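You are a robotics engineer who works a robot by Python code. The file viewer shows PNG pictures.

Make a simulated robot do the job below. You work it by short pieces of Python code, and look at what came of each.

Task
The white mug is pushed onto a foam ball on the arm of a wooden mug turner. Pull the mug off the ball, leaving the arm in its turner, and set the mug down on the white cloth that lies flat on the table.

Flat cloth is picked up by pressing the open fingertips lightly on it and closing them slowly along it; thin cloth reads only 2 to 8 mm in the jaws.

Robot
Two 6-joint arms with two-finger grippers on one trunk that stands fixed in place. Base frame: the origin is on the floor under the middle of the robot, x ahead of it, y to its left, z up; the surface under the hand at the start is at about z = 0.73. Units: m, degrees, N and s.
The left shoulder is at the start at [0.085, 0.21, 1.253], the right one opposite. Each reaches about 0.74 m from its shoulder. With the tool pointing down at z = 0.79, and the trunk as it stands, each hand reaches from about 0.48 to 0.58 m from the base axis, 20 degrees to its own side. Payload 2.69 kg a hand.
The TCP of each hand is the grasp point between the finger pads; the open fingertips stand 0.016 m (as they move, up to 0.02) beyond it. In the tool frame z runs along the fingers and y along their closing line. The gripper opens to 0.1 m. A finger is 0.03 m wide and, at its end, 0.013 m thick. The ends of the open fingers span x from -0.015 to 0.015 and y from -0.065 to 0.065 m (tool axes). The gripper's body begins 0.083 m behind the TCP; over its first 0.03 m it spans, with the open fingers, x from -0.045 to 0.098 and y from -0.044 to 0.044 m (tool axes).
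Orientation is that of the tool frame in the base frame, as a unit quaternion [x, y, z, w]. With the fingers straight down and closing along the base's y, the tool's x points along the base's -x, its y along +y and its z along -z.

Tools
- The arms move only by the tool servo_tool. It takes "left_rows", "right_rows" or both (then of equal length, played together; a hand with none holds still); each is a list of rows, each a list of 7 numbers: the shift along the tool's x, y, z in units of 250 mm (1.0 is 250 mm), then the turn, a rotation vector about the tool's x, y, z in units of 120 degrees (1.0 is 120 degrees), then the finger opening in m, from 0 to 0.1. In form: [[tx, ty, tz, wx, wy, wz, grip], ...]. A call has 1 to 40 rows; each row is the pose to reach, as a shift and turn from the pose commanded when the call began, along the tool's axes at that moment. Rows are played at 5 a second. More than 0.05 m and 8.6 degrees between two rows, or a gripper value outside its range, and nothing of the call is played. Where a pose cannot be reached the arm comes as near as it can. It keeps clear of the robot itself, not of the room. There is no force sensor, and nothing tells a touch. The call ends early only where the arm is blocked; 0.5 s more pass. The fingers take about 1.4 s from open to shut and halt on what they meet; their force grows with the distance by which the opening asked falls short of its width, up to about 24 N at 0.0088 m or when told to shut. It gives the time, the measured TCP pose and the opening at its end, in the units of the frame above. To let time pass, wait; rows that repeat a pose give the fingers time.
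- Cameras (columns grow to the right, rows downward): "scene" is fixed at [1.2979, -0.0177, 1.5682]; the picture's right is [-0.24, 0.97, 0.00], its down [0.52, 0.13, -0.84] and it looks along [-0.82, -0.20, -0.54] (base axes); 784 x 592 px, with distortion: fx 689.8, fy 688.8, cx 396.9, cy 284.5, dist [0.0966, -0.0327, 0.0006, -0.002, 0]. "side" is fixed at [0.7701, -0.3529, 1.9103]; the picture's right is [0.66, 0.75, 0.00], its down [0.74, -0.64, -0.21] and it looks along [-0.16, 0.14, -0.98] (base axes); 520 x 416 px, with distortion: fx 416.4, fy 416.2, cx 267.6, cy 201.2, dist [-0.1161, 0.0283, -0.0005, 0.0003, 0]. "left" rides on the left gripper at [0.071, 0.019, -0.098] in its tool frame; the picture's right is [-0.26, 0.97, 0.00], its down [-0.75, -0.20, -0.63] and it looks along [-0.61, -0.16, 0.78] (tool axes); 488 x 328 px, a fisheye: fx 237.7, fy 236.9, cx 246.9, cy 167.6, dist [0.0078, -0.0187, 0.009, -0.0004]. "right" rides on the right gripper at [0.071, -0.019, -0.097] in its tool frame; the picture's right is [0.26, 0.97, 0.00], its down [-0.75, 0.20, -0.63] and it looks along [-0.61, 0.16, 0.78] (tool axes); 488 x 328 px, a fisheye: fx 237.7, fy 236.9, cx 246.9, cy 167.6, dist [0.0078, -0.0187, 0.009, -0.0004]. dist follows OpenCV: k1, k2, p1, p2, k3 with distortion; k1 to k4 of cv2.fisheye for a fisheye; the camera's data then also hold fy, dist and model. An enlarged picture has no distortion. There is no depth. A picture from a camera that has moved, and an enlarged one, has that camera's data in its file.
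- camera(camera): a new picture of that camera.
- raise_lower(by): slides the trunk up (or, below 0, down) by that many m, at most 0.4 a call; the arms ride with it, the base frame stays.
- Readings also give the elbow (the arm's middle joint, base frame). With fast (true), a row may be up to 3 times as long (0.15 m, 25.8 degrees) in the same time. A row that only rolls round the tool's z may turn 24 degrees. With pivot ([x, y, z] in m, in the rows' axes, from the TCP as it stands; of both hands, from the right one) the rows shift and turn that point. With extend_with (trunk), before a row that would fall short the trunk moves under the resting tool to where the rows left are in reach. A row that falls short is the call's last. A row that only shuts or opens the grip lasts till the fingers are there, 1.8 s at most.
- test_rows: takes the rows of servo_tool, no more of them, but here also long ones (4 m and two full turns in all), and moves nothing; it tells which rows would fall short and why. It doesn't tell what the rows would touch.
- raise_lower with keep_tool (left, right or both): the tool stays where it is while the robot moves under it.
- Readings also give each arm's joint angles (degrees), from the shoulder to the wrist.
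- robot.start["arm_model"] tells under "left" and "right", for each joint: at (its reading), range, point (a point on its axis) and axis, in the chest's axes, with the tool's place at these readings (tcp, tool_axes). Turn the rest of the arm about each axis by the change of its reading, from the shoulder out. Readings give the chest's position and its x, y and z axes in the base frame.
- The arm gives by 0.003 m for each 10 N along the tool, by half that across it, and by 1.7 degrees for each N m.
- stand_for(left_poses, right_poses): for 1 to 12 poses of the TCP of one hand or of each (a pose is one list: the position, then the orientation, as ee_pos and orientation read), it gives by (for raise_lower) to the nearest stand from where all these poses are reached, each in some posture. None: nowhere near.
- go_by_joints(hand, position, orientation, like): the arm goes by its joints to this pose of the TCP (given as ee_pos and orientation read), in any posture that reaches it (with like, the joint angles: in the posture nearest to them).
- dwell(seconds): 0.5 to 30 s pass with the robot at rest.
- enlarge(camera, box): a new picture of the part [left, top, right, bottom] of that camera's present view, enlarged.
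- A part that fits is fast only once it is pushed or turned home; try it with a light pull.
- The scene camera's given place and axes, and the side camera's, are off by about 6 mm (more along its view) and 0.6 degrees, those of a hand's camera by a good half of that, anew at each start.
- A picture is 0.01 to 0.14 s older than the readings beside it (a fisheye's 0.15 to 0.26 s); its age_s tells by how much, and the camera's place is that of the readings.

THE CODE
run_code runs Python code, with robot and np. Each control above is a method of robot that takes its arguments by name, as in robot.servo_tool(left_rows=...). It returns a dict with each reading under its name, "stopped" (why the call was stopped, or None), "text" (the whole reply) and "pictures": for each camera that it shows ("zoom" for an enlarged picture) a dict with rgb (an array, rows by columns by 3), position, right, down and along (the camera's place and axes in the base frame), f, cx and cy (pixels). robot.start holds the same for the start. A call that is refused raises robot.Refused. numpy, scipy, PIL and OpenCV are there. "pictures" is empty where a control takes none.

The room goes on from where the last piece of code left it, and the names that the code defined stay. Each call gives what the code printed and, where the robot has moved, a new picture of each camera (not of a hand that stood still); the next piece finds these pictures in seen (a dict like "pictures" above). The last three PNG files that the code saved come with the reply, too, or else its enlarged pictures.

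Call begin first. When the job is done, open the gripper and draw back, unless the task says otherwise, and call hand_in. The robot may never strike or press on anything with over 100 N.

Request:
begin()

```text
The code runs in /workdir/runs/start0.
clock: 0.0
left_ee_pos: [0.5611, 0.2122, 0.9689]
left_orientation: [0.0, 1.0, -0.001, -0.001]
left_width: 0.1
left_joint angles: [53.4, 6.8, 0.0, 64.3, 12.0, -115.2, 13.6]
left_elbow: [0.3295, 0.2038, 1.0985]
right_ee_pos: [0.2606, -0.2766, 1.1617]
right_orientation: [0.0, 1.0, 0.0, 0.0]
right_width: 0.0999
right_joint angles: [4.8, 131.3, 0.0, 129.9, -53.3, 68.8, -147.6]
right_elbow: [0.0873, -0.4287, 1.4364]
trunk travel left (down, up): [-0.803, 0.137]
chest position: [-0.0003, -0.0005, 1.2451]
chest axes: [[1.0, 0.0002, -0.0001], [-0.0002, 1.0, 0.0001], [0.0001, -0.0001, 1.0]]
at 0 s; pictures: scene, right, left, side
```

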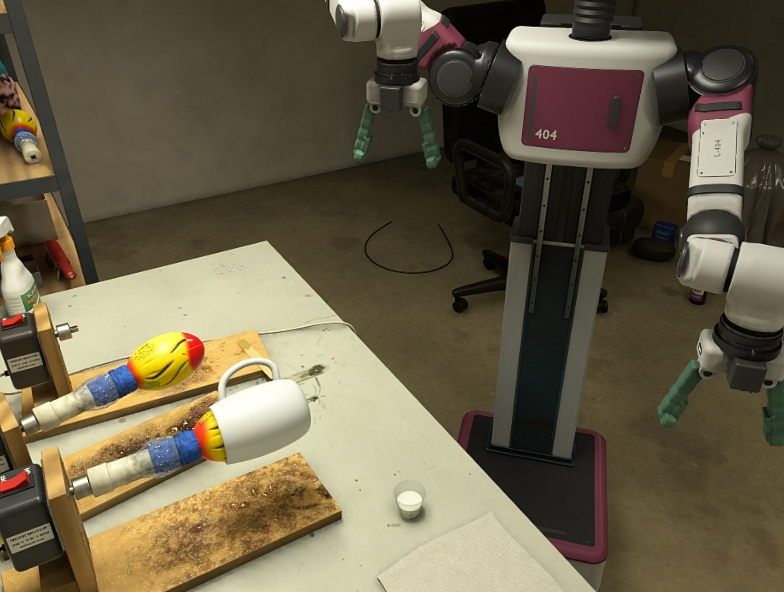

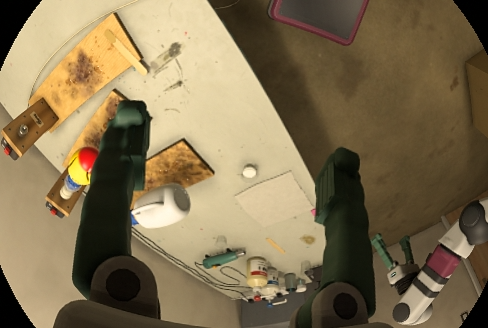

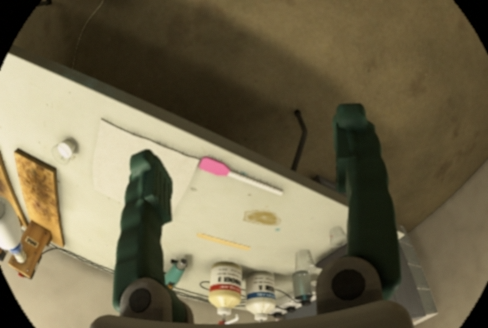

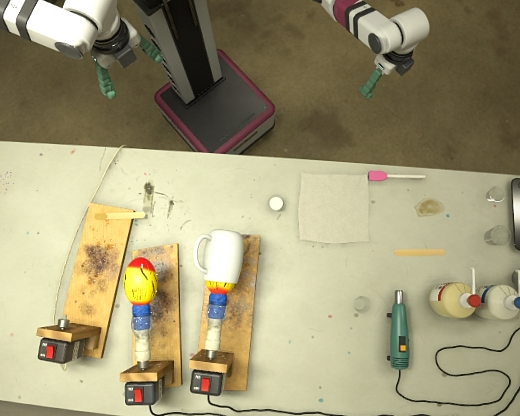

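```python
print(robot.start.keys())
print(robot.start['arm_model'])
for k,v in robot.start['pictures'].items():
    print(k,{a:b for a,b in v.items() if a!='rgb'})
from PIL import Image
r=robot.enlarge(camera='scene',box=[0,320,360,592]);Z1=r['pictures']['zoom'];Image.fromarray(Z1['rgb']).save('z1.png')
print({a:b for a,b in Z1.items() if a!='rgb'},Z1['rgb'].shape)
r=robot.enlarge(camera='side',box=[100,200,330,416]);Z2=r['pictures']['zoom'];Image.fromarray(Z2['rgb']).save('z2.png')
print({a:b for a,b in Z2.items() if a!='rgb'},Z2['rgb'].shape)
```

```text
dict_keys(['stopped', 'text', 'clock', 'left_ee_pos', 'left_orientation', 'left_width', 'left_joint angles', 'left_elbow', 'right_ee_pos', 'right_orientation', 'right_width', 'right_joint angles', 'right_elbow', 'trunk travel left (down, up)', 'chest position', 'chest axes', 'pictures', 'arm_model'])
{'left': {'at': [53.4, 6.84, 0.0, 64.29, 11.98, -115.17, 13.55], 'range': [[-66.0, 170.0], [-23.0, 147.0], [0.0, 0.0], [2.0, 144.0], [-164.0, 164.0], [-115.0, 115.0], [-172.0, 172.0]], 'point': [[0.0698, 0.1481, 0.0001], [0.0851, 0.2101, 0.0074], [0.1532, 0.2102, -0.0455], [0.3287, 0.204, -0.1479], [0.4074, 0.1909, -0.1403], [0.5616, 0.2121, -0.0722], [0.5616, 0.2121, -0.1272]], 'axis': [[0.0, -0.9554, -0.2954], [0.5961, -0.2372, 0.7671], [0.0, 0.0, 0.0], [-0.1442, -0.9715, -0.1884], [-0.8797, 0.213, -0.4252], [-0.2351, -0.972, -0.0005], [0.0, -0.0005, 1.0]], 'slides': [False, False, False, False, False, False, False], 'tcp': [0.5616, 0.2122, -0.2772], 'tool_axes': [[-1.0, 0.0008, 0.0], [0.0008, 1.0, 0.0005], [0.0, 0.0005, -1.0]]}, 'right': {'at': [4.81, 131.35, 0.0, 129.87, -53.27, 68.83, -147.57], 'range': [[-66.0, 170.0], [-23.0, 147.0], [0.0, 0.0], [2.0, 144.0], [-164.0, 164.0], [-115.0, 115.0], [-172.0, 172.0]], 'point':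 [[0.0698, -0.1479, 0.0001], [0.0714, -0.2121, 0.0002], [0.0684, -0.2769, 0.057], [0.0889, -0.4275, 0.192], [0.1651, -0.4052, 0.1802], [0.2605, -0.2771, 0.1224], [0.2605, -0.2771, 0.0674]], 'axis': [[0.0, -0.9553, 0.2956], [-0.9965, -0.0248, -0.0802], [0.0, 0.0, 0.0], [-0.0765, 0.6597, 0.7476], [0.7869, 0.5005, -0.3611], [-0.5366, 0.8439, 0.0003], [-0.0001, 0.0004, -1.0]], 'slides': [False, False, False, False, False, False, False], 'tcp': [0.2605, -0.2771, -0.0826], 'tool_axes': [[-1.0, -0.0004, 0.0001], [-0.0004, 1.0, 0.0004], [-0.0001, 0.0004, -1.0]]}}
scene {'position': array([ 1.2979, -0.0177,  1.5682]), 'right': array([-0.2389,  0.9711,  0.    ]), 'down': array([ 0.5209,  0.1281, -0.8439]), 'along': array([-0.8195, -0.2016, -0.5364]), 'f': 689.8, 'cx': 396.9, 'cy': 284.5, 'fy': 688.8, 'dist': array([ 0.0966, -0.0327,  0.0006, -0.002 ,  0.    ]), 'model': 'radial', 'age_s': 0.127}
right {'position': array([ 0.1901, -0.2969,  1.2609]), 'right': array([-2.581e-01,  9.661e-01,  2.000e-04]), 'down': array([0.7507, 0.2004, 0.6296]), 'along': array([ 0.6082,  0.1626, -0.777 ]), 'f': 237.7, 'cx': 246.9, 'cy': 167.6, 'fy': 236.9, 'dist': array([ 0.0078, -0.0187,  0.009 , -0.0004]), 'model': 'fisheye', 'age_s': 0.218}
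left {'position': array([0.4908, 0.2314, 1.0668]), 'right': array([ 2.581e-01,  9.661e-01, -4.000e-04]), 'down': array([ 0.752 , -0.2006,  0.6279]), 'along': array([ 0.6066, -0.1623, -0.7782]), 'f': 237.7, 'cx': 246.9, 'cy': 167.6, 'fy': 236.9, 'dist': array([ 0.0078, -0.0187,  0.009 , -0.0004]), 'model': 'fisheye', 'age_s': 0.183}
side {'position': array([ 0.7701, -0.3529,  1.9103]), 'right': array([0.6566, 0.7542, 0.    ]), 'down': array([ 0.7367, -0.6413, -0.2143]), 'along': array([-0.1616,  0.1407, -0.9768]), 'f': 416.4, 'cx': 267.6, 'cy': 201.2, 'fy': 416.2, 'dist': array([-0.1161,  0.0283, -0.0005,  0.0003,  0.    ]), 'model': 'radial', 'age_s': 0.116}
{'position': array([ 1.2979, -0.0177,  1.5682]), 'right': array([-0.2389,  0.9711,  0.    ]), 'down': array([ 0.5209,  0.1281, -0.8439]), 'along': array([-0.8195, -0.2016, -0.5364]), 'f': 1522.3, 'cx': 856.5, 'cy': -76.0, 'age_s': 0.127} (591, 784, 3)
{'position': array([ 0.7701, -0.3529,  1.9103]), 'right': array([0.6566, 0.7542, 0.    ]), 'down': array([ 0.7367, -0.6413, -0.2143]), 'along': array([-0.1616,  0.1407, -0.9768]), 'f': 764.1, 'cx': 362.5, 'cy': 2.1, 'age_s': 0.116} (417, 520, 3)
at 0 s; pictures: z1.png, z2.png
```

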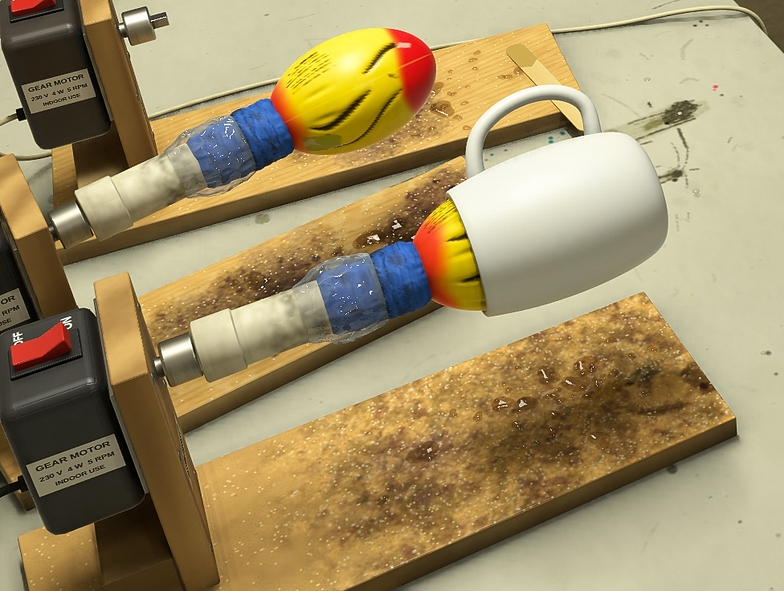

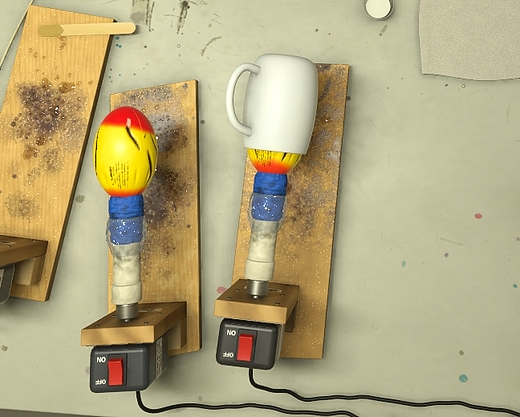

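```python
import cv2
from scipy.spatial.transform import Rotation as Rot
np.set_printoptions(precision=4,suppress=True)
def ray(c,u,v):
    fy=c.get('fy',c['f'])
    K=np.array([[c['f'],0,c['cx']],[0,fy,c['cy']],[0,0,1.]])
    p=np.array([[[u,v]]],float)
    m=c.get('model')
    if m=='fisheye': x,y=cv2.fisheye.undistortPoints(p,K,np.array(c['dist'],float)).ravel()
    elif m=='radial': x,y=cv2.undistortPoints(p,K,np.array(c['dist'],float)).ravel()
    else: x,y=(u-c['cx'])/c['f'],(v-c['cy'])/fy
    d=x*np.array(c['right'])+y*np.array(c['down'])+np.array(c['along'])
    return np.array(c['position']),d/np.linalg.norm(d)
def proj(c,P):
    P=np.atleast_2d(P)-np.array(c['position'])
    X=np.stack([P@c['right'],P@c['down'],P@c['along']],1)
    fy=c.get('fy',c['f'])
    K=np.array([[c['f'],0,c['cx']],[0,fy,c['cy']],[0,0,1.]])
    m=c.get('model')
    if m=='fisheye': return cv2.fisheye.projectPoints(X.reshape(-1,1,3),np.zeros(3),np.zeros(3),K,np.array(c['dist'],float))[0].reshape(-1,2)
    d=np.array(c['dist'],float) if m=='radial' else np.zeros(5)
    return cv2.projectPoints(X,np.zeros(3),np.zeros(3),K,d)[0].reshape(-1,2)
def tri(*obs):
    A=np.zeros((3,3));b=np.zeros(3);R=[]
    for c,u,v in obs:
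        o,d=ray(c,u,v);M=np.eye(3)-np.outer(d,d);A+=M;b+=M@o;R.append((o,M))
    P=np.linalg.solve(A,b)
    return P,[round(float(np.linalg.norm(M@(P-o))),4) for o,M in R]
def onz(c,u,v,z):
    o,d=ray(c,u,v);return o+d*(z-o[2])/d[2]
S0=robot.start['pictures']
print('socket',tri((Z1,180,360),(Z2,257,288)))
print('ball neck',tri((Z1,424,272),(Z2,272,173)))
print('blue end',tri((Z1,330,305),(Z2,266,220)))
print('handle top',tri((Z1,520,95),(Z2,230,98)))
print('mug rim',tri((Z1,465,250),(Z2,275,149)))
print('mug bot',tri((Z1,655,195),(Z2,288,60)))
print('board corner',tri((Z1,737,418),(Z2,351,64)))
print('switch',tri((Z1,42,347),(Z2,245,348)))
print('ball2 tip',tri((Z1,430,60),(Z2,127,108)))
print('cloth corner',tri((S0['scene'],491,512),(S0['side'],302,174)))
print('cloth corner2',tri((S0['scene'],378,577),(S0['side'],299,239)))
for p in [(302,174),(368,175),(368,242),(299,239),(276,204),(0,141),(500,174)]:
    print(p,onz(S0['side'],*p,0.73))
```

```text
socket (array([ 0.7928, -0.5524,  0.8712]), [0.0005, 0.0005])
ball neck (array([ 0.6943, -0.4459,  0.872 ]), [0.0004, 0.0004])
blue end (array([ 0.7348, -0.4889,  0.8731]), [0.0016, 0.0016])
handle top (array([ 0.5921, -0.4199,  0.9384]), [0.0015, 0.0015])
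mug rim (array([ 0.6745, -0.4243,  0.8778]), [0.0018, 0.0018])
mug bot (array([ 0.5912, -0.332 ,  0.8692]), [0.0017, 0.0017])
board corner (array([ 0.6376, -0.2624,  0.7229]), [0.0022, 0.0022])
switch (array([ 0.8354, -0.5984,  0.9159]), [0.0006, 0.0006])
ball2 tip (array([ 0.5019, -0.5384,  0.8786]), [0.0004, 0.0004])
cloth corner (array([ 0.5763, -0.0476,  0.709 ]), [0.0004, 0.0004])
cloth corner2 (array([ 0.7164, -0.1856,  0.702 ]), [0.0019, 0.0019])
(302, 174) [ 0.5795 -0.0525  0.73  ]
(368, 175) [0.7102 0.0937 0.73  ]
(368, 242) [ 0.8538 -0.0447  0.73  ]
(299, 239) [ 0.7168 -0.1879  0.73  ]
(276, 204) [ 0.5971 -0.17    0.73  ]
(0, 141) [-0.1268 -0.6928  0.73  ]
(500, 174) [0.9769 0.4082 0.73  ]
at 0 s; pictures: none, as the robot has not moved
```

```python
from scipy.optimize import least_squares, minimize
AM=robot.start['arm_model']
def fk(h,q,cz=1.2451,pts=False):
    m=AM[h];R=np.eye(3);t=np.zeros(3);P=[]
    for i in range(7):
        p=np.array(m['point'][i]);ax=np.array(m['axis'][i])
        P.append(R@p+t+[0,0,cz])
        if np.linalg.norm(ax)<.5: continue
        Ri=Rot.from_rotvec(ax/np.linalg.norm(ax)*np.radians(q[i]-m['at'][i])).as_matrix()
        t=t+R@(p-Ri@p);R=R@Ri
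    T=np.array(m['tool_axes']).T
    out=(R@np.array(m['tcp'])+t+[0,0,cz],R@T)
    return out+(np.array(P),) if pts else out
IDX=[0,1,3,4,5,6]
def ik(h,p,R,cz,q0=None,n=20,seed=0):
    rg=np.array(AM[h]['range'])[IDX];rs=np.random.RandomState(seed);sol=[]
    def f(x):
        q=np.zeros(7);q[IDX]=x;pp,RR=fk(h,q,cz)
        return np.r_[pp-p,0.2*Rot.from_matrix(RR@R.T).as_rotvec()]
    starts=[np.clip(np.array(q0)[IDX],rg[:,0]+.01,rg[:,1]-.01)] if q0 is not None else [rs.uniform(rg[:,0],rg[:,1]) for _ in range(n)]
    for x in starts:
        r=least_squares(f,x,bounds=(rg[:,0],rg[:,1]),x_scale=50,max_nfev=60)
        q=np.zeros(7);q[IDX]=r.x;e=np.linalg.norm(r.fun)
        if not any(np.abs(q-s[1]).max()<3 for s in sol): sol.append((e,q))
    sol.sort(key=lambda s:s[0]);return sol
def frame(z,x):
    z=np.array(z,float);z/=np.linalg.norm(z);x=np.array(x,float);x=x-z*(x@z);x/=np.linalg.norm(x)
    return np.stack([x,np.cross(z,x),z],1)
def quat(R): return Rot.from_matrix(R).as_quat().tolist()
a=np.array([0.676,-0.737,0]);a/=np.linalg.norm(a);up=np.array([0,0,1.]);s=np.cross(up,a)
print(a,s)
# max reach of left along a
rg=np.array(AM['left']['range'])[IDX]
def g(x):
    q=np.zeros(7);q[IDX]=x;return -(fk('left',q)[0]@a)
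r=minimize(g,[90,-20,10,0,0,0],bounds=rg);q=np.zeros(7);q[IDX]=r.x;print(q,fk('left',q),-r.fun,'mug bottom',np.array([0.591,-0.332,0])@a)
for d in [-0.1,-0.05,-0.03,0,0.02]:
    p=np.array([0.591,-0.332,0.875])+a*d
    print(d,robot.stand_for(left_poses=[p.tolist()+quat(frame(a,up))])['text'])
```

```text
[ 0.676  -0.7369  0.    ] [ 0.7369  0.676  -0.    ]
[101.5102 -23.       0.      14.6562 114.9312  -0.1113   0.1264] (array([ 0.6098, -0.3146,  1.2842]), array([[-0.7361,  0.0789,  0.6723],
       [-0.673 , -0.191 , -0.7145],
       [ 0.072 , -0.9784,  0.1937]])) 0.6440446042604991 mug bottom 0.6441533005785007
-0.1 by: -0.6
-0.05 by: None
-0.03 by: None
0 by: None
0.02 by: None
at 0 s; pictures: scene, side
```

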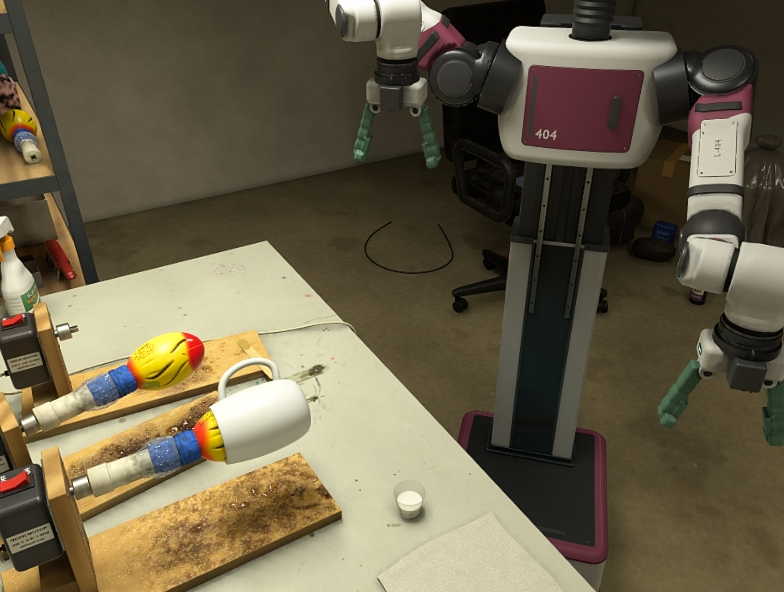

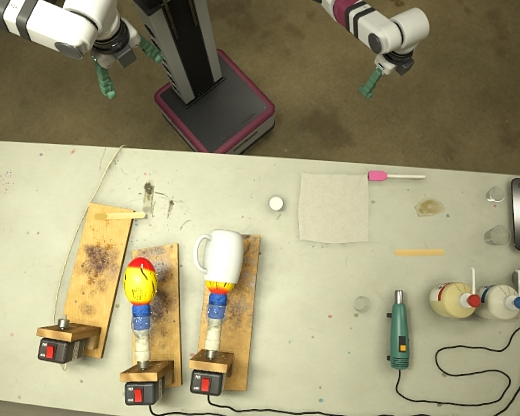

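```python
Mb=np.array([0.591,-0.332,0.878]);Mc=Mb+0.06*a
def show(h,p,R,czs,n=12):
    for cz in czs:
        for e,q in ik(h,p,R,cz,n=n):
            if e<0.002:
                P=fk(h,q,cz,True)[2]
                print('  cz',cz,np.round(q),'elbow',P[3],'wrist',P[5])
print('axial');show('right',Mb+0.03*a,frame(a,up),[1.245,1.15,1.05])
print('axial pulled');show('right',Mb-0.10*a,frame(a,up),[1.245,1.15,1.05])
ph=np.radians(48);tz=s*np.cos(ph)-up*np.sin(ph)
print('side');show('right',Mc,frame(tz,a),[1.245,1.15,1.05])
```

```text
axial
  cz 1.245 [ 42.   4.   0.  25.  81.  57. 120.] elbow [ 0.2911 -0.2016  1.05  ] wrist [ 0.4726 -0.2031  0.8781]
  cz 1.15 [ 26.   7.   0.  78. 108.  55.  74.] elbow [ 0.2265 -0.2357  0.9052] wrist [ 0.4727 -0.2031  0.878 ]
  cz 1.15 [ 29.   6.   0.  47. -95. -53. -71.] elbow [ 0.239  -0.226   0.9123] wrist [ 0.4727 -0.2031  0.878 ]
  cz 1.05 [  30.    5.    0.   69.  -77.  -55. -100.] elbow [ 0.2444 -0.222   0.8157] wrist [ 0.4727 -0.2031  0.878 ]
axial pulled
  cz 1.245 [ 13. -13.   0.  73.  75.  55.  95.] elbow [ 0.1585 -0.1417  0.9784] wrist [ 0.3848 -0.1073  0.878 ]
  cz 1.245 [  17.   -7.    0.   41. -115.  -64.  -54.] elbow [ 0.1787 -0.169   0.9795] wrist [ 0.3848 -0.1073  0.878 ]
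  cz 1.15 [  12.  -12.    0.   71. -107.  -55.  -81.] elbow [ 0.1508 -0.1482  0.8795] wrist [ 0.3848 -0.1073  0.878 ]
  cz 1.05 [  15.  -17.    0.   90.  -96.  -54. -108.] elbow [ 0.1646 -0.1227  0.791 ] wrist [ 0.3848 -0.1073  0.878 ]
side
  cz 1.15 [  51.   39.    0.   42.   65.  -76. -147.] elbow [ 0.3097 -0.3538  1.0467] wrist [ 0.5304 -0.469   1.0303]
  cz 1.05 [  54.   44.    0.   57.   67.  -87. -134.] elbow [ 0.3074 -0.3733  0.9719] wrist [ 0.5304 -0.469   1.0303]
  cz 1.05 [  59.   48.    0.   22. -109.   80.   16.] elbow [ 0.311  -0.382   1.0033] wrist [ 0.5305 -0.469   1.0303]
at 0 s; pictures: none, as the robot has not moved
```

```python
def tilt(deg): return a*np.cos(np.radians(deg))-up*np.sin(np.radians(deg))
for p,t in [(Mb-0.10*a+0.17*up,15),(Mb-0.10*a+0.10*up,5),(Mb-0.10*a,0)]:
    print(p,t);show('right',p,frame(tilt(t),up),[1.245,1.2],n=16)
```

```text
[ 0.5234 -0.2583  1.048 ] 15
  cz 1.245 [  19.  -19.    0.   93.  -78.  -63. -124.] elbow [ 0.177  -0.1098  0.9954] wrist [ 0.3895 -0.1124  1.1011]
  cz 1.245 [ 17. -11.   0. 120. 120.  73.  31.] elbow [ 0.174  -0.1498  0.9815] wrist [ 0.3895 -0.1124  1.1011]
  cz 1.2 [  24.  -20.    0.   98.  -75.  -68. -133.] elbow [ 0.1975 -0.1046  0.9616] wrist [ 0.3895 -0.1124  1.1011]
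  cz 1.2 [ 22. -10.   0. 125. 121.  80.  25.] elbow [ 0.199 -0.154  0.946] wrist [ 0.3895 -0.1124  1.1011]
[ 0.5234 -0.2583  0.978 ] 5
  cz 1.245 [ 12. -14.   0.  76. -99. -54. -90.] elbow [ 0.1507 -0.1385  0.9769] wrist [ 0.3853 -0.1079  0.9959]
  cz 1.2 [  13.  -17.    0.   84.  -94.  -54. -103.] elbow [ 0.1562 -0.1264  0.9371] wrist [ 0.3853 -0.1079  0.9959]
[ 0.5234 -0.2583  0.878 ] 0
  cz 1.245 [ 13. -13.   0.  73.  75.  55.  95.] elbow [ 0.1585 -0.1417  0.9784] wrist [ 0.3848 -0.1073  0.878 ]
  cz 1.245 [  17.   -7.    0.   41. -115.  -64.  -54.] elbow [ 0.1787 -0.169   0.9795] wrist [ 0.3848 -0.1073  0.878 ]
  cz 1.2 [  13.  -10.    0.   58. -112.  -59.  -67.] elbow [ 0.1588 -0.1602  0.9292] wrist [ 0.3848 -0.1073  0.878 ]
at 0 s; pictures: none, as the robot has not moved
```

```python
ST={}
def upd(r):
    for k in r:
        if k not in('pictures','text'): ST[k]=r[k]
    return r
upd(robot.start)
def pose(h): return np.array(ST[h+'_ee_pos']),Rot.from_quat(ST[h+'_orientation']).as_matrix()
p=Mb-0.10*a+0.20*up;R=frame(tilt(20),up)
r=upd(robot.go_by_joints(hand='right',position=p.tolist(),orientation=quat(R),like=[17,-11,0,120,120,73,31]))
print(r['text'])
```

```text
Traceback (most recent call last):
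  File "code6", line 10, in <module>
    r=upd(robot.go_by_joints(hand='right',position=p.tolist(),orientation=quat(R),like=[17,-11,0,120,120,73,31]))
          ~~~~~~~~~~~~~~~~~~^^^^^^^^^^^^^^^^^^^^^^^^^^^^^^^^^^^^^^^^^^^^^^^^^^^^^^^^^^^^^^^^^^^^^^^^^^^^^^^^^^^^
Refused: it found no way there; nothing moved
at 0 s; pictures: scene, side
```

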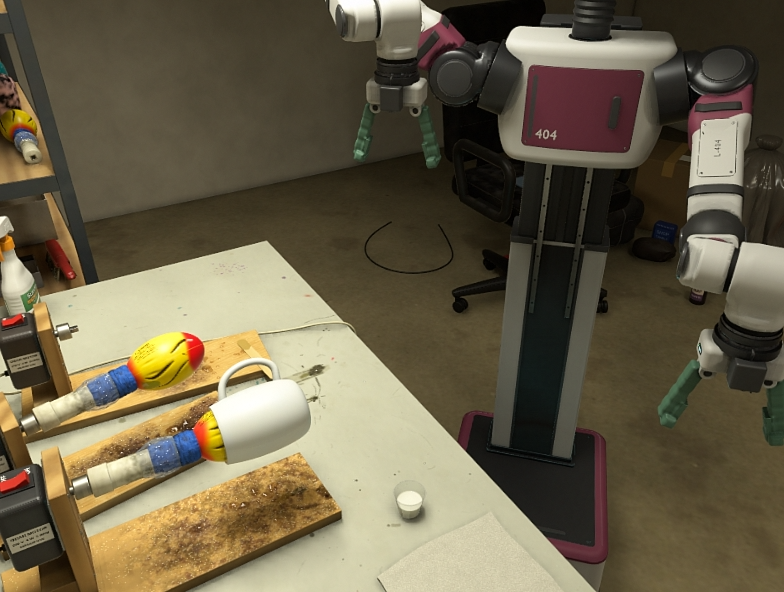

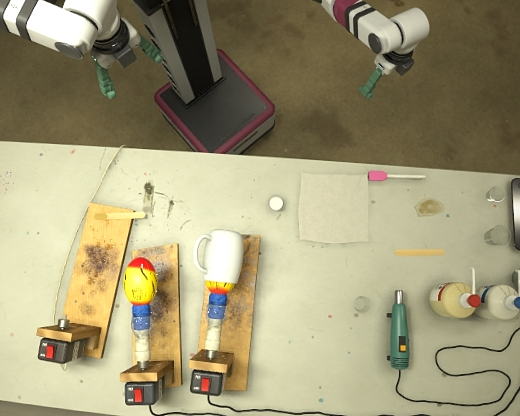

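```python
q0=np.array(ST['right_joint angles'])
for q1 in ([17,-11,0,120,120,73,31],[19,-19,0,93,-78,-63,-124]):
    print(q1)
    for t in np.linspace(0,1,9):
        q=q0+(np.array(q1)-q0)*t;pp,RR,P=fk('right',q,pts=True);print(np.round(q),pp,RR[:,2],P[5])
from scipy.spatial.transform import Slerp
def trace(h,p0,R0,p1,R1,q,cz,n=12,pr=True):
    sl=Slerp([0,1],Rot.from_matrix([R0,R1]))
    for t in np.linspace(0,1,n+1)[1:]:
        e,q=ik(h,p0+(p1-p0)*t,sl(t).as_matrix(),cz,q0=q)[0]
        if pr: print(round(t,2),round(e,4),np.round(q))
    return q
p0,R0=pose('right');trace('right',p0,R0,p,R,q0,1.245)
```

```text
[17, -11, 0, 120, 120, 73, 31]
[   5.  131.    0.  130.  -53.   69. -148.] [ 0.2605 -0.277   1.1623] [ 0.0001  0.0011 -1.    ] [ 0.2604 -0.2771  1.3673]
[   6.  114.    0.  129.  -32.   69. -125.] [ 0.2414 -0.1964  1.2015] [-0.1565  0.5707 -0.8061] [ 0.2735 -0.3133  1.3668]
[   8.   96.    0.  127.  -10.   70. -103.] [ 0.2329 -0.1686  1.2859] [-0.2894  0.911  -0.2938] [ 0.2923 -0.3553  1.3462]
[  9.  78.   0. 126.  12.  70. -81.] [ 0.2404 -0.2105  1.3685] [-0.372   0.8664  0.3331] [ 0.3167 -0.3881  1.3003]
[ 11.  60.   0. 125.  33.  71. -58.] [ 0.2702 -0.303   1.4019] [-0.363   0.4498  0.816 ] [ 0.3447 -0.3952  1.2347]
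[ 12.  42.   0. 124.  55.  71. -36.] [ 0.3247 -0.3979  1.3614] [-0.2293 -0.1586  0.9603] [ 0.3718 -0.3654  1.1646]
[ 14.  25.   0. 122.  77.  72. -14.] [ 0.3974 -0.4401  1.2582] [ 0.0269 -0.6891  0.7242] [ 0.3919 -0.2988  1.1097]
[ 15.   7.   0. 121.  98.  72.   9.] [ 0.4715 -0.3934  1.1355] [ 0.3529 -0.905   0.2378] [ 0.3992 -0.2078  1.0868]
[ 17. -11.   0. 120. 120.  73.  31.] [ 0.5246 -0.2588  1.0501] [ 0.6543 -0.7111 -0.2572] [ 0.3904 -0.113   1.1028]
[19, -19, 0, 93, -78, -63, -124]
[   5.  131.    0.  130.  -53.   69. -148.] [ 0.2605 -0.277   1.1623] [ 0.0001  0.0011 -1.    ] [ 0.2604 -0.2771  1.3673]
[   7.  113.    0.  125.  -56.   52. -145.] [ 0.3408 -0.2334  1.1746] [ 0.327   0.4139 -0.8496] [ 0.2738 -0.3182  1.3488]
[   8.   94.    0.  121.  -59.   36. -142.] [ 0.4109 -0.2144  1.2184] [ 0.5883  0.6596 -0.4678] [ 0.2902 -0.3495  1.3144]
[  10.   75.    0.  116.  -63.   19. -139.] [ 0.4658 -0.2315  1.2655] [ 0.7601  0.6497 -0.0105] [ 0.3099 -0.3646  1.2677]
[  12.   56.    0.  111.  -66.    3. -136.] [ 0.5056 -0.2765  1.2869] [0.8464 0.3996 0.3521] [ 0.332  -0.3584  1.2148]
[  14.   37.    0.  107.  -69.  -14. -133.] [ 0.5319 -0.3256  1.2659] [0.8657 0.0121 0.5005] [ 0.3544 -0.3281  1.1634]
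[  15.   19.    0.  102.  -72.  -30. -130.] [ 0.5455 -0.3504  1.2047] [ 0.836  -0.3725  0.403 ] [ 0.3741 -0.2741  1.1221]
[  17.   -0.    0.   98.  -75.  -47. -127.] [ 0.544  -0.3303  1.1224] [ 0.7645 -0.6345  0.1144] [ 0.3872 -0.2003  1.099 ]
[  19.  -19.    0.   93.  -78.  -63. -124.] [ 0.523  -0.2609  1.0475] [ 0.6477 -0.7167 -0.2585] [ 0.3901 -0.114   1.1006]
0.08 0.0069 [  -6.  147.    0.  127.  -47.   58. -165.]
0.17 0.0344 [  -7.  147.    0.  126.  -51.   57. -172.]
0.25 0.0649 [  -7.  147.    0.  129.  -59.   53. -172.]
0.33 0.0944 [  -7.  147.    0.  132.  -70.   49. -172.]
0.42 0.1213 [  -7.  147.    0.  134.  -82.   45. -172.]
0.5 0.145 [  -9.  147.    0.  137.  -95.   42. -172.]
0.58 0.1651 [ -10.  147.    0.  139. -110.   40. -172.]
0.67 0.1815 [ -13.  147.    0.  140. -127.   40. -172.]
0.75 0.1941 [ -16.  147.    0.  142. -144.   41. -172.]
0.83 0.2031 [ -21.  147.    0.  143. -163.   44. -172.]
0.92 0.2142 [ -21.  147.    0.  141. -164.   41. -172.]
1.0 0.2332 [ -20.  147.    0.  139. -164.   38. -172.]
at 0 s; pictures: none, as the robot has not moved
```

```python
def goq(h,q):
    pp,RR=fk(h,q,ST['chest position'][2])
    r=upd(robot.go_by_joints(hand=h,position=pp.tolist(),orientation=quat(RR),like=[float(x) for x in q]))
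    print(r['stopped'],r[h+'_ee_pos'],r[h+'_joint angles'],r['chest position'],r['clock']);return r
q1=np.array([17,-8,0,115,120,70,35.])
for t in [0.25,0.5,0.75,1.0]:
    try: r=goq('right',q0+(q1-q0)*t)
    except robot.Refused as e: print(t,e);break
```

```text
None [0.2432, -0.1694, 1.2872] [8.2, 96.5, 0.0, 126.0, -10.2, 69.2, -101.7] [-0.0004, -0.0003, 1.2451] 1.7
0.5 it found no way there; nothing moved
at 2 s; pictures: scene, right, side
```

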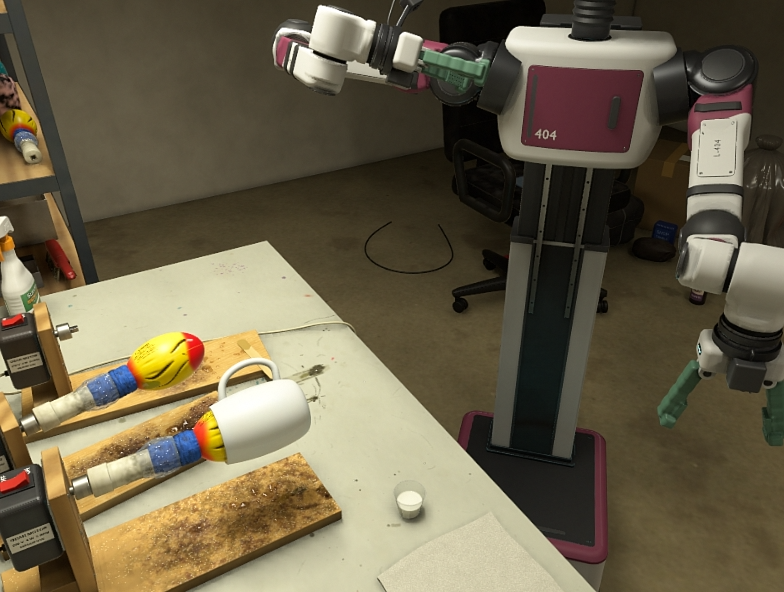

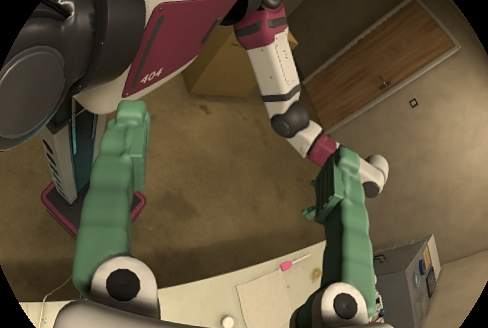

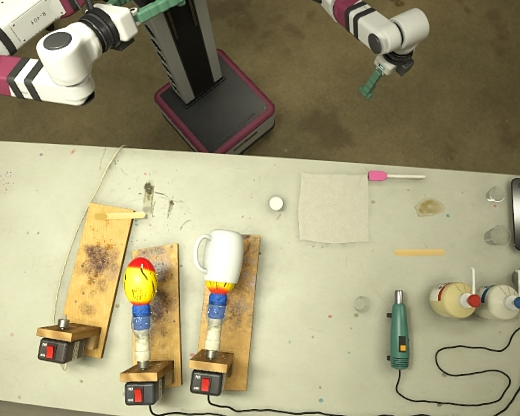

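```python
for q in ([20,75,0,105,10,45,-75],[25,50,0,100,45,40,-45],[25,25,0,100,80,45,-10],[22,5,0,105,105,58,20],[20,-5,0,110,118,68,35]):
    pp,RR,P=fk('right',q,pts=True);print(q,pp,RR[:,2],P[5])
    try: r=goq('right',q)
    except robot.Refused as e: print(e);break
```

```text
[20, 75, 0, 105, 10, 45, -75] [ 0.4142 -0.2805  1.421 ] [0.2811 0.8355 0.4721] [ 0.3566 -0.4518  1.3242]
None [0.415, -0.2817, 1.4207] [-18.9, 124.0, 0.0, 112.6, 67.8, 78.5, -121.4] [-0.0004, -0.0006, 1.2451] 3.9
[25, 50, 0, 100, 45, 40, -45] [ 0.4875 -0.3927  1.3977] [0.3019 0.2167 0.9284] [ 0.4257 -0.4371  1.2074]
it found no way there; nothing moved
at 4 s; pictures: scene, right, side
```

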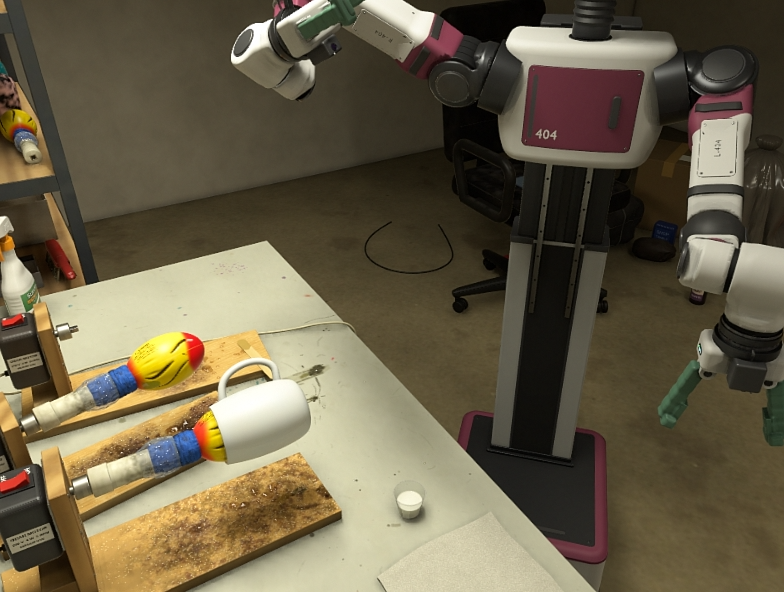

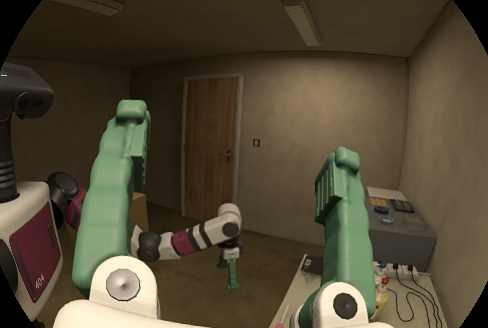

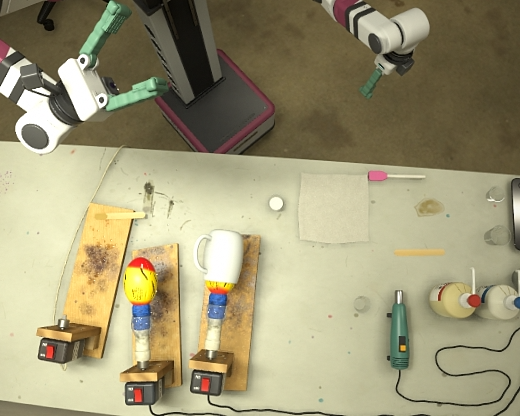

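```python
def row(p0,R0,p,R,g):
    return (R0.T@(p-p0)/0.25).tolist()+(np.degrees(Rot.from_matrix(R0.T@R).as_rotvec())/120).tolist()+[g]
p0,R0=pose('right')
for q in ([25,50,0,100,45,40,-45],[20,-5,0,110,118,68,35],[26,7,0,78,108,55,74]):
    pp,RR=fk('right',q)
    print(q,pp,robot.test_rows(right_rows=[row(p0,R0,pp,RR,0.1)])['text'])
    for e,qq in ik('right',pp,RR,1.245,n=30):
        if e<.002: print('    ',np.round(qq))
```

```text
[25, 50, 0, 100, 45, 40, -45] [ 0.4875 -0.3927  1.3977] right hand would fall short: row 1 (row 1: joint 2, 5 at its end (1 is at the shoulder); short by 0.096 m and 58.0 degrees; another posture of the arm reaches the last pose; with extend_with the robot looks for a place from which the rows are in reach)
     [  27.   63.    0.   79. -136.  -53.  155.]
     [ 25.  50.   0. 100.  45.  40. -45.]
[20, -5, 0, 110, 118, 68, 35] [ 0.5568 -0.2781  1.0421] right hand would fall short: row 1 (row 1: the arm can't take that pose from this posture; short by 0.372 m and 116.0 degrees; another posture of the arm reaches the last pose; with extend_with the robot looks for a place from which the rows are in reach)
     [ 20.  -5.   0. 110. 118.  68.  35.]
     [  22.  -11.    0.   82.  -81.  -60. -118.]
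[26, 7, 0, 78, 108, 55, 74] [ 0.6115 -0.3526  0.9701] right hand would fall short: row 1 (row 1: the arm can't take that pose from this posture; short by 0.43 m and 107.0 degrees; another posture of the arm reaches the last pose; with extend_with the robot looks for a place from which the rows are in reach)
     [ 26.   7.   0.  78. 108.  55.  74.]
     [ 29.   6.   0.  47. -94. -53. -71.]
at 4 s; pictures: scene, side
```

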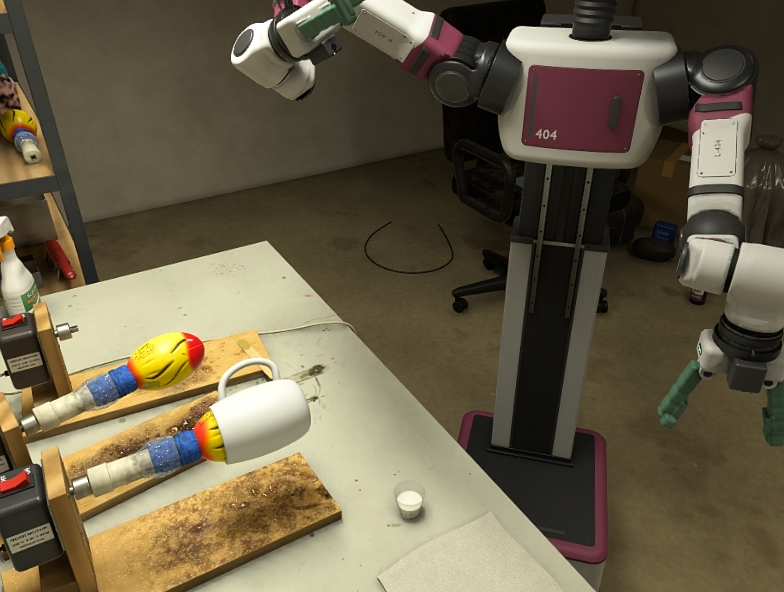

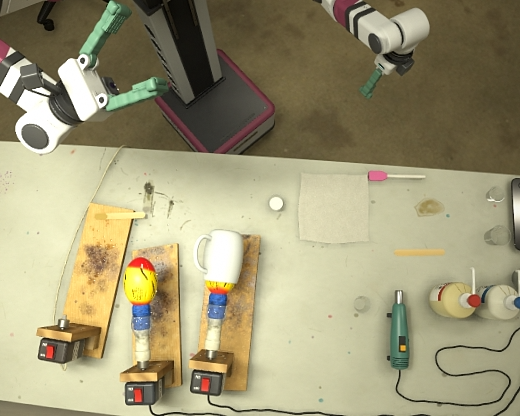

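```python
def jac(h,q):
    p,R=fk(h,q);J=[]
    for i in IDX:
        qq=np.array(q,float);qq[i]+=0.01;p2,R2=fk(h,qq)
        J.append(np.r_[p2-p,0.2*Rot.from_matrix(R2@R.T).as_rotvec()]/np.radians(0.01))
    return np.array(J).T
def dev(h,qa,qb):
    pa=fk(h,qa)[0];pb=fk(h,qb)[0];d=0;zs=9
    for t in np.linspace(0,1,21):
        p=fk(h,np.array(qa)+(np.array(qb)-np.array(qa))*t)[0]
        u=np.clip((p-pa)@(pb-pa)/max((pb-pa)@(pb-pa),1e-9),0,1);d=max(d,np.linalg.norm(p-pa-u*(pb-pa)));zs=min(zs,p[2])
    return round(d,3),round(min(pa[2],pb[2])-zs,3)
qc=ST['right_joint angles']
for q in (q0,[8.2,96.5,0,126,-10.2,69.2,-101.7],q0+(q1-q0)*.5,[20,75,0,105,10,45,-75],qc,[25,50,0,100,45,40,-45],[20,-5,0,110,118,68,35],[22,-11,0,82,-81,-60,-118],[26,7,0,78,108,55,74],[29,6,0,47,-94,-53,-71]):
    J=jac('right',q);print(np.round(q),'det %.2e'%np.linalg.det(J),'smin %.3f'%np.linalg.svd(J)[1][-1],dev('right',qc,q))
```

```text
[   5.  131.    0.  130.  -53.   69. -148.] det -3.87e-05 smin 0.040 (np.float64(0.123), np.float64(0.0))
[   8.   96.    0.  126.  -10.   69. -102.] det -7.94e-06 smin 0.007 (np.float64(0.033), np.float64(0.0))
[ 11.  62.   0. 122.  33.  69. -56.] det 5.14e-05 smin 0.050 (np.float64(0.021), np.float64(0.0))
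[ 20  75   0 105  10  45 -75] det 3.41e-05 smin 0.027 (np.float64(0.03), np.float64(0.003))
[ -19.  124.    0.  113.   68.   78. -121.] det -3.91e-05 smin 0.028 (0, np.float64(0.0))
[ 25  50   0 100  45  40 -45] det 6.51e-05 smin 0.037 (np.float64(0.065), np.float64(0.0))
[ 20  -5   0 110 118  68  35] det 1.23e-04 smin 0.075 (np.float64(0.27), np.float64(0.0))
[  22  -11    0   82  -81  -60 -118] det -1.55e-04 smin 0.070 (np.float64(0.153), np.float64(0.006))
[ 26   7   0  78 108  55  74] det 1.51e-04 smin 0.056 (np.float64(0.296), np.float64(0.0))
[ 29   6   0  47 -94 -53 -71] det -1.63e-04 smin 0.053 (np.float64(0.214), np.float64(0.005))
at 4 s; pictures: none, as the robot has not moved
```

```python
for q in ([22,-11,0,82,-81,-60,-118],[25,5,0,90,-70,-45,-120],[25,25,0,90,-50,-30,-120],[25,45,0,95,-30,-20,-120]):
    pp,RR,P=fk('right',q,pts=True);print(q,pp,RR[:,2],RR[:,0],dev('right',qc,q))
    try: r=goq('right',q);break
    except robot.Refused as e: print(e)
```

```text
[22, -11, 0, 82, -81, -60, -118] [ 0.5557 -0.2805  1.0399] [ 0.6602 -0.7355 -0.152 ] [ 0.1955 -0.0271  0.9803] (np.float64(0.153), np.float64(0.006))
it found no way there; nothing moved
[25, 5, 0, 90, -70, -45, -120] [ 0.59   -0.3334  1.1452] [ 0.8    -0.5843  0.1363] [-0.069   0.1362  0.9883] (np.float64(0.075), np.float64(0.0))
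it found no way there; nothing moved
[25, 25, 0, 90, -50, -30, -120] [ 0.6117 -0.3946  1.196 ] [ 0.8974 -0.3675  0.2442] [-0.1807  0.1988  0.9632] (np.float64(0.04), np.float64(0.0))
it found no way there; nothing moved
[25, 45, 0, 95, -30, -20, -120] [ 0.5932 -0.4265  1.2938] [ 0.9177 -0.1486  0.3684] [-0.3319  0.2227  0.9166] (np.float64(0.027), np.float64(0.0))
it found no way there; nothing moved
at 4 s; pictures: scene, side
```

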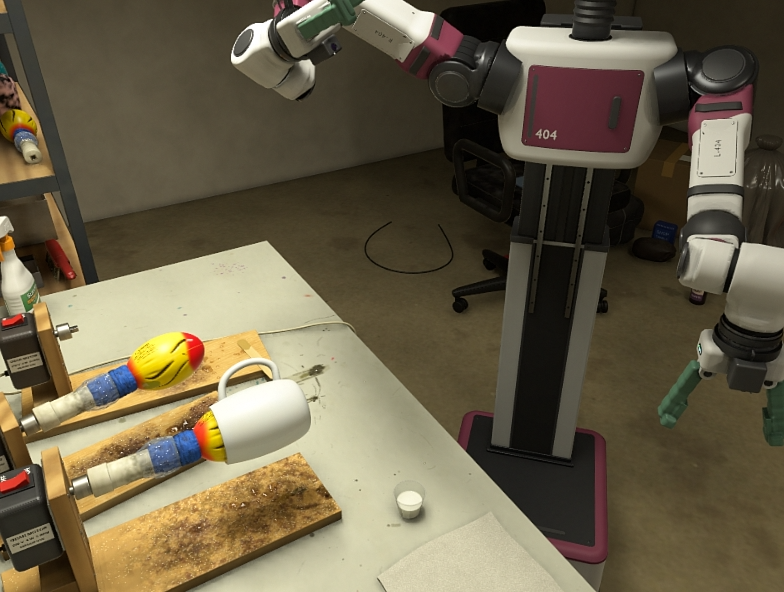

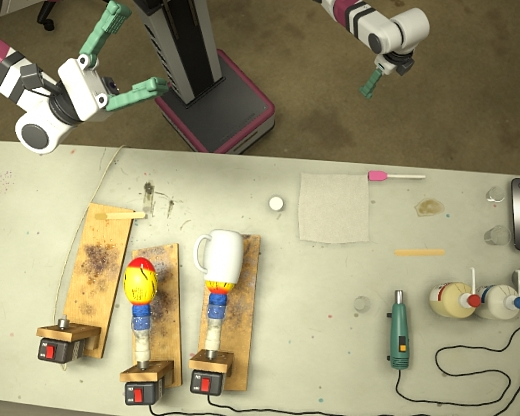

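```python
for j2 in range(120,20,-10):
    q=[15,j2,0,95,10,45,-100];pp,RR,P=fk('right',q,pts=True);print(j2,'det %.1e'%np.linalg.det(jac('right',q)),pp,'elbow',P[3],'wrist',P[5])
for j2 in [105,92,80,65,50]:
    q=[15,j2,0,95,10,45,-100]
    try: r=goq('right',q)
    except robot.Refused as e: print(j2,e);break
    if abs(r['right_joint angles'][1]-j2)>6: break
```

```text
120 det -4.2e-05 [ 0.4293 -0.2716  1.4855] elbow [ 0.0848 -0.4596  1.3944] wrist [ 0.2993 -0.4285  1.5082]
110 det -2.4e-05 [ 0.4355 -0.2952  1.4686] elbow [ 0.0976 -0.4803  1.3505] wrist [ 0.3126 -0.4592  1.4659]
100 det -5.4e-06 [ 0.4424 -0.3153  1.448 ] elbow [ 0.1106 -0.4927  1.3037] wrist [ 0.3264 -0.4819  1.4189]
90 det 1.4e-05 [ 0.4498 -0.3314  1.4242] elbow [ 0.1233 -0.4966  1.2554] wrist [ 0.3404 -0.4957  1.3687]
80 det 3.3e-05 [ 0.4574 -0.3429  1.3979] elbow [ 0.1353 -0.4918  1.2069] wrist [ 0.3541 -0.5003  1.3167]
70 det 5.2e-05 [ 0.465  -0.3496  1.3701] elbow [ 0.1463 -0.4783  1.1599] wrist [ 0.367  -0.4954  1.2645]
60 det 6.9e-05 [ 0.4725 -0.3511  1.3414] elbow [ 0.1559 -0.4568  1.1157] wrist [ 0.3789 -0.4814  1.2138]
50 det 8.4e-05 [ 0.4795 -0.3474  1.3128] elbow [ 0.1639 -0.4277  1.0756] wrist [ 0.3893 -0.4586  1.1661]
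40 det 9.7e-05 [ 0.4859 -0.3388  1.2852] elbow [ 0.1699 -0.392   1.0409] wrist [ 0.398  -0.4276  1.1227]
30 det 1.1e-04 [ 0.4915 -0.3253  1.2593] elbow [ 0.1739 -0.3508  1.0127] wrist [ 0.4046 -0.3895  1.0851]
None [0.4396, -0.3065, 1.4585] [10.3, 127.8, 0.0, 83.9, -146.5, -56.0, 79.6] [0.0005, 0.0015, 1.2478] 8.9
at 9 s; pictures: scene, right, side
```

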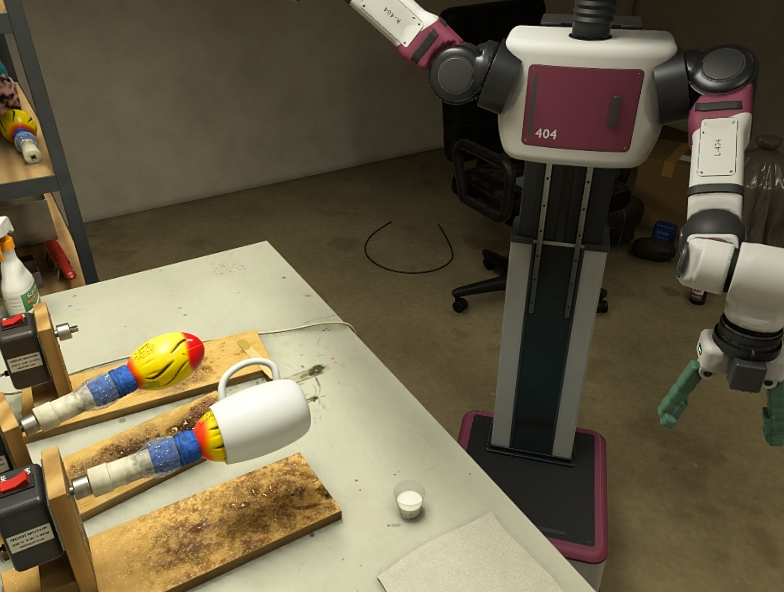

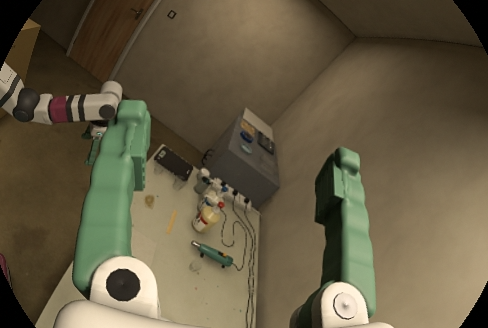

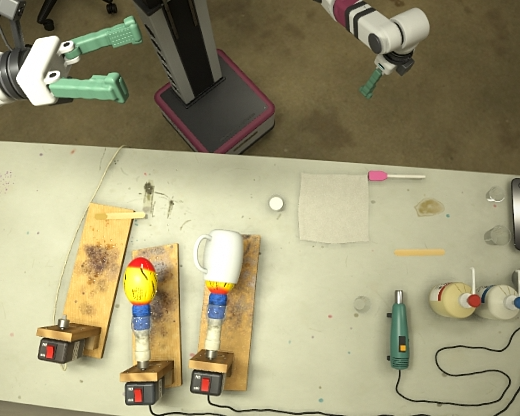

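```python
qc=ST['right_joint angles'];done=False
for q in ([22,-11,0,82,-81,-60,-118],[25,5,0,90,-90,-50,-100],[25,20,0,90,-110,-50,0],[25,30,0,85,-140,-55,70],[20,50,0,85,-146,-56,80],[20,70,0,85,-146,-56,80]):
    pp,RR,P=fk('right',q,pts=True);print(q,pp,RR[:,2],RR[:,0],dev('right',qc,q),'%.3f'%np.linalg.svd(jac('right',q))[1][-1])
    try: r=goq('right',q);break
    except robot.Refused as e: print(e)
    try:
        r=upd(robot.go_by_joints(hand='right',position=pp.tolist(),orientation=quat(RR)));print(r['text']);break
    except robot.Refused as e: print('nolike',e)
```

```text
[22, -11, 0, 82, -81, -60, -118] [ 0.5557 -0.2805  1.0399] [ 0.6602 -0.7355 -0.152 ] [ 0.1955 -0.0271  0.9803] (np.float64(0.165), np.float64(-0.0)) 0.070
None [0.5544, -0.2804, 1.0425] [19.9, -4.9, 0.0, 110.0, 117.7, 68.1, 34.6] [0.0018, -0.0004, 1.2454] 14.7
at 15 s; pictures: scene, right, side
```

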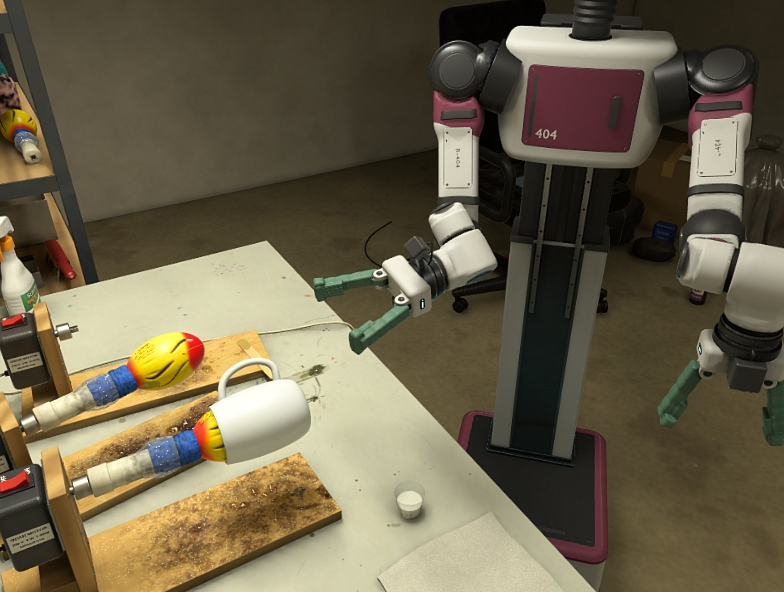

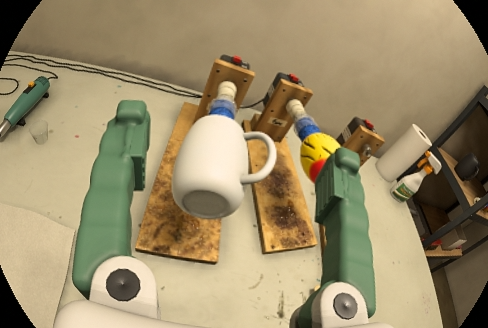

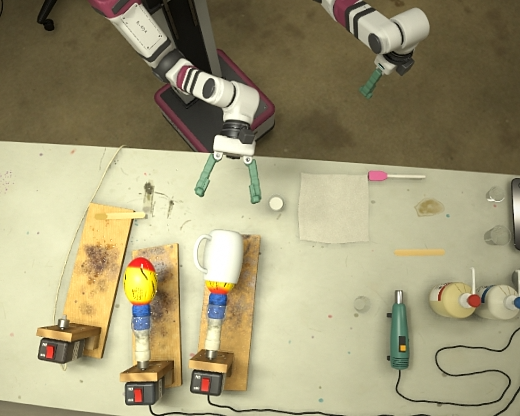

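```python
CMD={'right':pose('right'),'left':pose('left')};GR={'right':0.1,'left':0.1}
def mkrows(h,way,g=None,step=0.03,ang=6):
    p0,R0=CMD[h];rows=[];pa,Ra=p0,R0;g=GR[h] if g is None else g
    for p,R in way:
        n=int(max(1,np.ceil(np.linalg.norm(p-pa)/step),np.ceil(np.degrees(Rot.from_matrix(Ra.T@R).magnitude())/ang)))
        sl=Slerp([0,1],Rot.from_matrix([Ra,R]))
        for t in np.linspace(0,1,n+1)[1:]: rows.append(row(p0,R0,pa+(p-pa)*t,sl(t).as_matrix(),g))
        pa,Ra=p,R
    return rows
def report(h,r):
    p,R=pose(h);pc,Rc=CMD[h]
    print(h,'stopped',r['stopped'],'pos',p,'err mm',np.round((p-pc)*1000,1),'deg',np.round(np.degrees(Rot.from_matrix(R@Rc.T).as_rotvec()),1),'w',r[h+'_width'],'q',r[h+'_joint angles'],'cz',r['chest position'][2],'t',r['clock'])
def move(h,way,g=None,step=0.03,ang=6,test=True):
    rows=mkrows(h,way,g,step,ang);assert len(rows)<=40,len(rows)
    if test:
        t=robot.test_rows(**{h+'_rows':rows})['text']
        if 'fall short' in t and 'would fall short' in t: print('NOT PLAYED:',t);return None
    r=upd(robot.servo_tool(**{h+'_rows':rows}))
    if g is not None: GR[h]=g
    CMD[h]=way[-1];report(h,r)
    if r['stopped']: print(r['text'])
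    return r
def zoom(cam,box,name=None):
    z=robot.enlarge(camera=cam,box=[int(x) for x in box])['pictures']['zoom']
    if name: Image.fromarray(z['rgb']).save(name)
    return z
V1=seen['right']
A1=zoom('right',[140,40,340,240],'a1.png');print({k:v for k,v in A1.items() if k!='rgb'},A1['rgb'].shape)
print(robot.test_rows(right_rows=mkrows('right',[(Mb-0.09*a+0.03*up,frame(a,up))]))['text'])
```

```text
{'position': array([ 0.5205, -0.1983,  1.1255]), 'right': array([-0.6512, -0.6618,  0.3713]), 'down': array([-0.7064,  0.3498, -0.6153]), 'along': array([ 0.2773, -0.663 , -0.6954]), 'f': 486.4, 'cx': 263.2, 'cy': 319.0, 'age_s': 0.215} (488, 488, 3)
right hand would fall short: row 3, 4, 5 (row 3: the arm would meet the robot's body; short by 0.016 m and 1.0 degrees; another posture of the arm reaches the last pose; with extend_with the robot looks for a place from which the rows are in reach)
at 15 s; pictures: scene, side, a1.png
```

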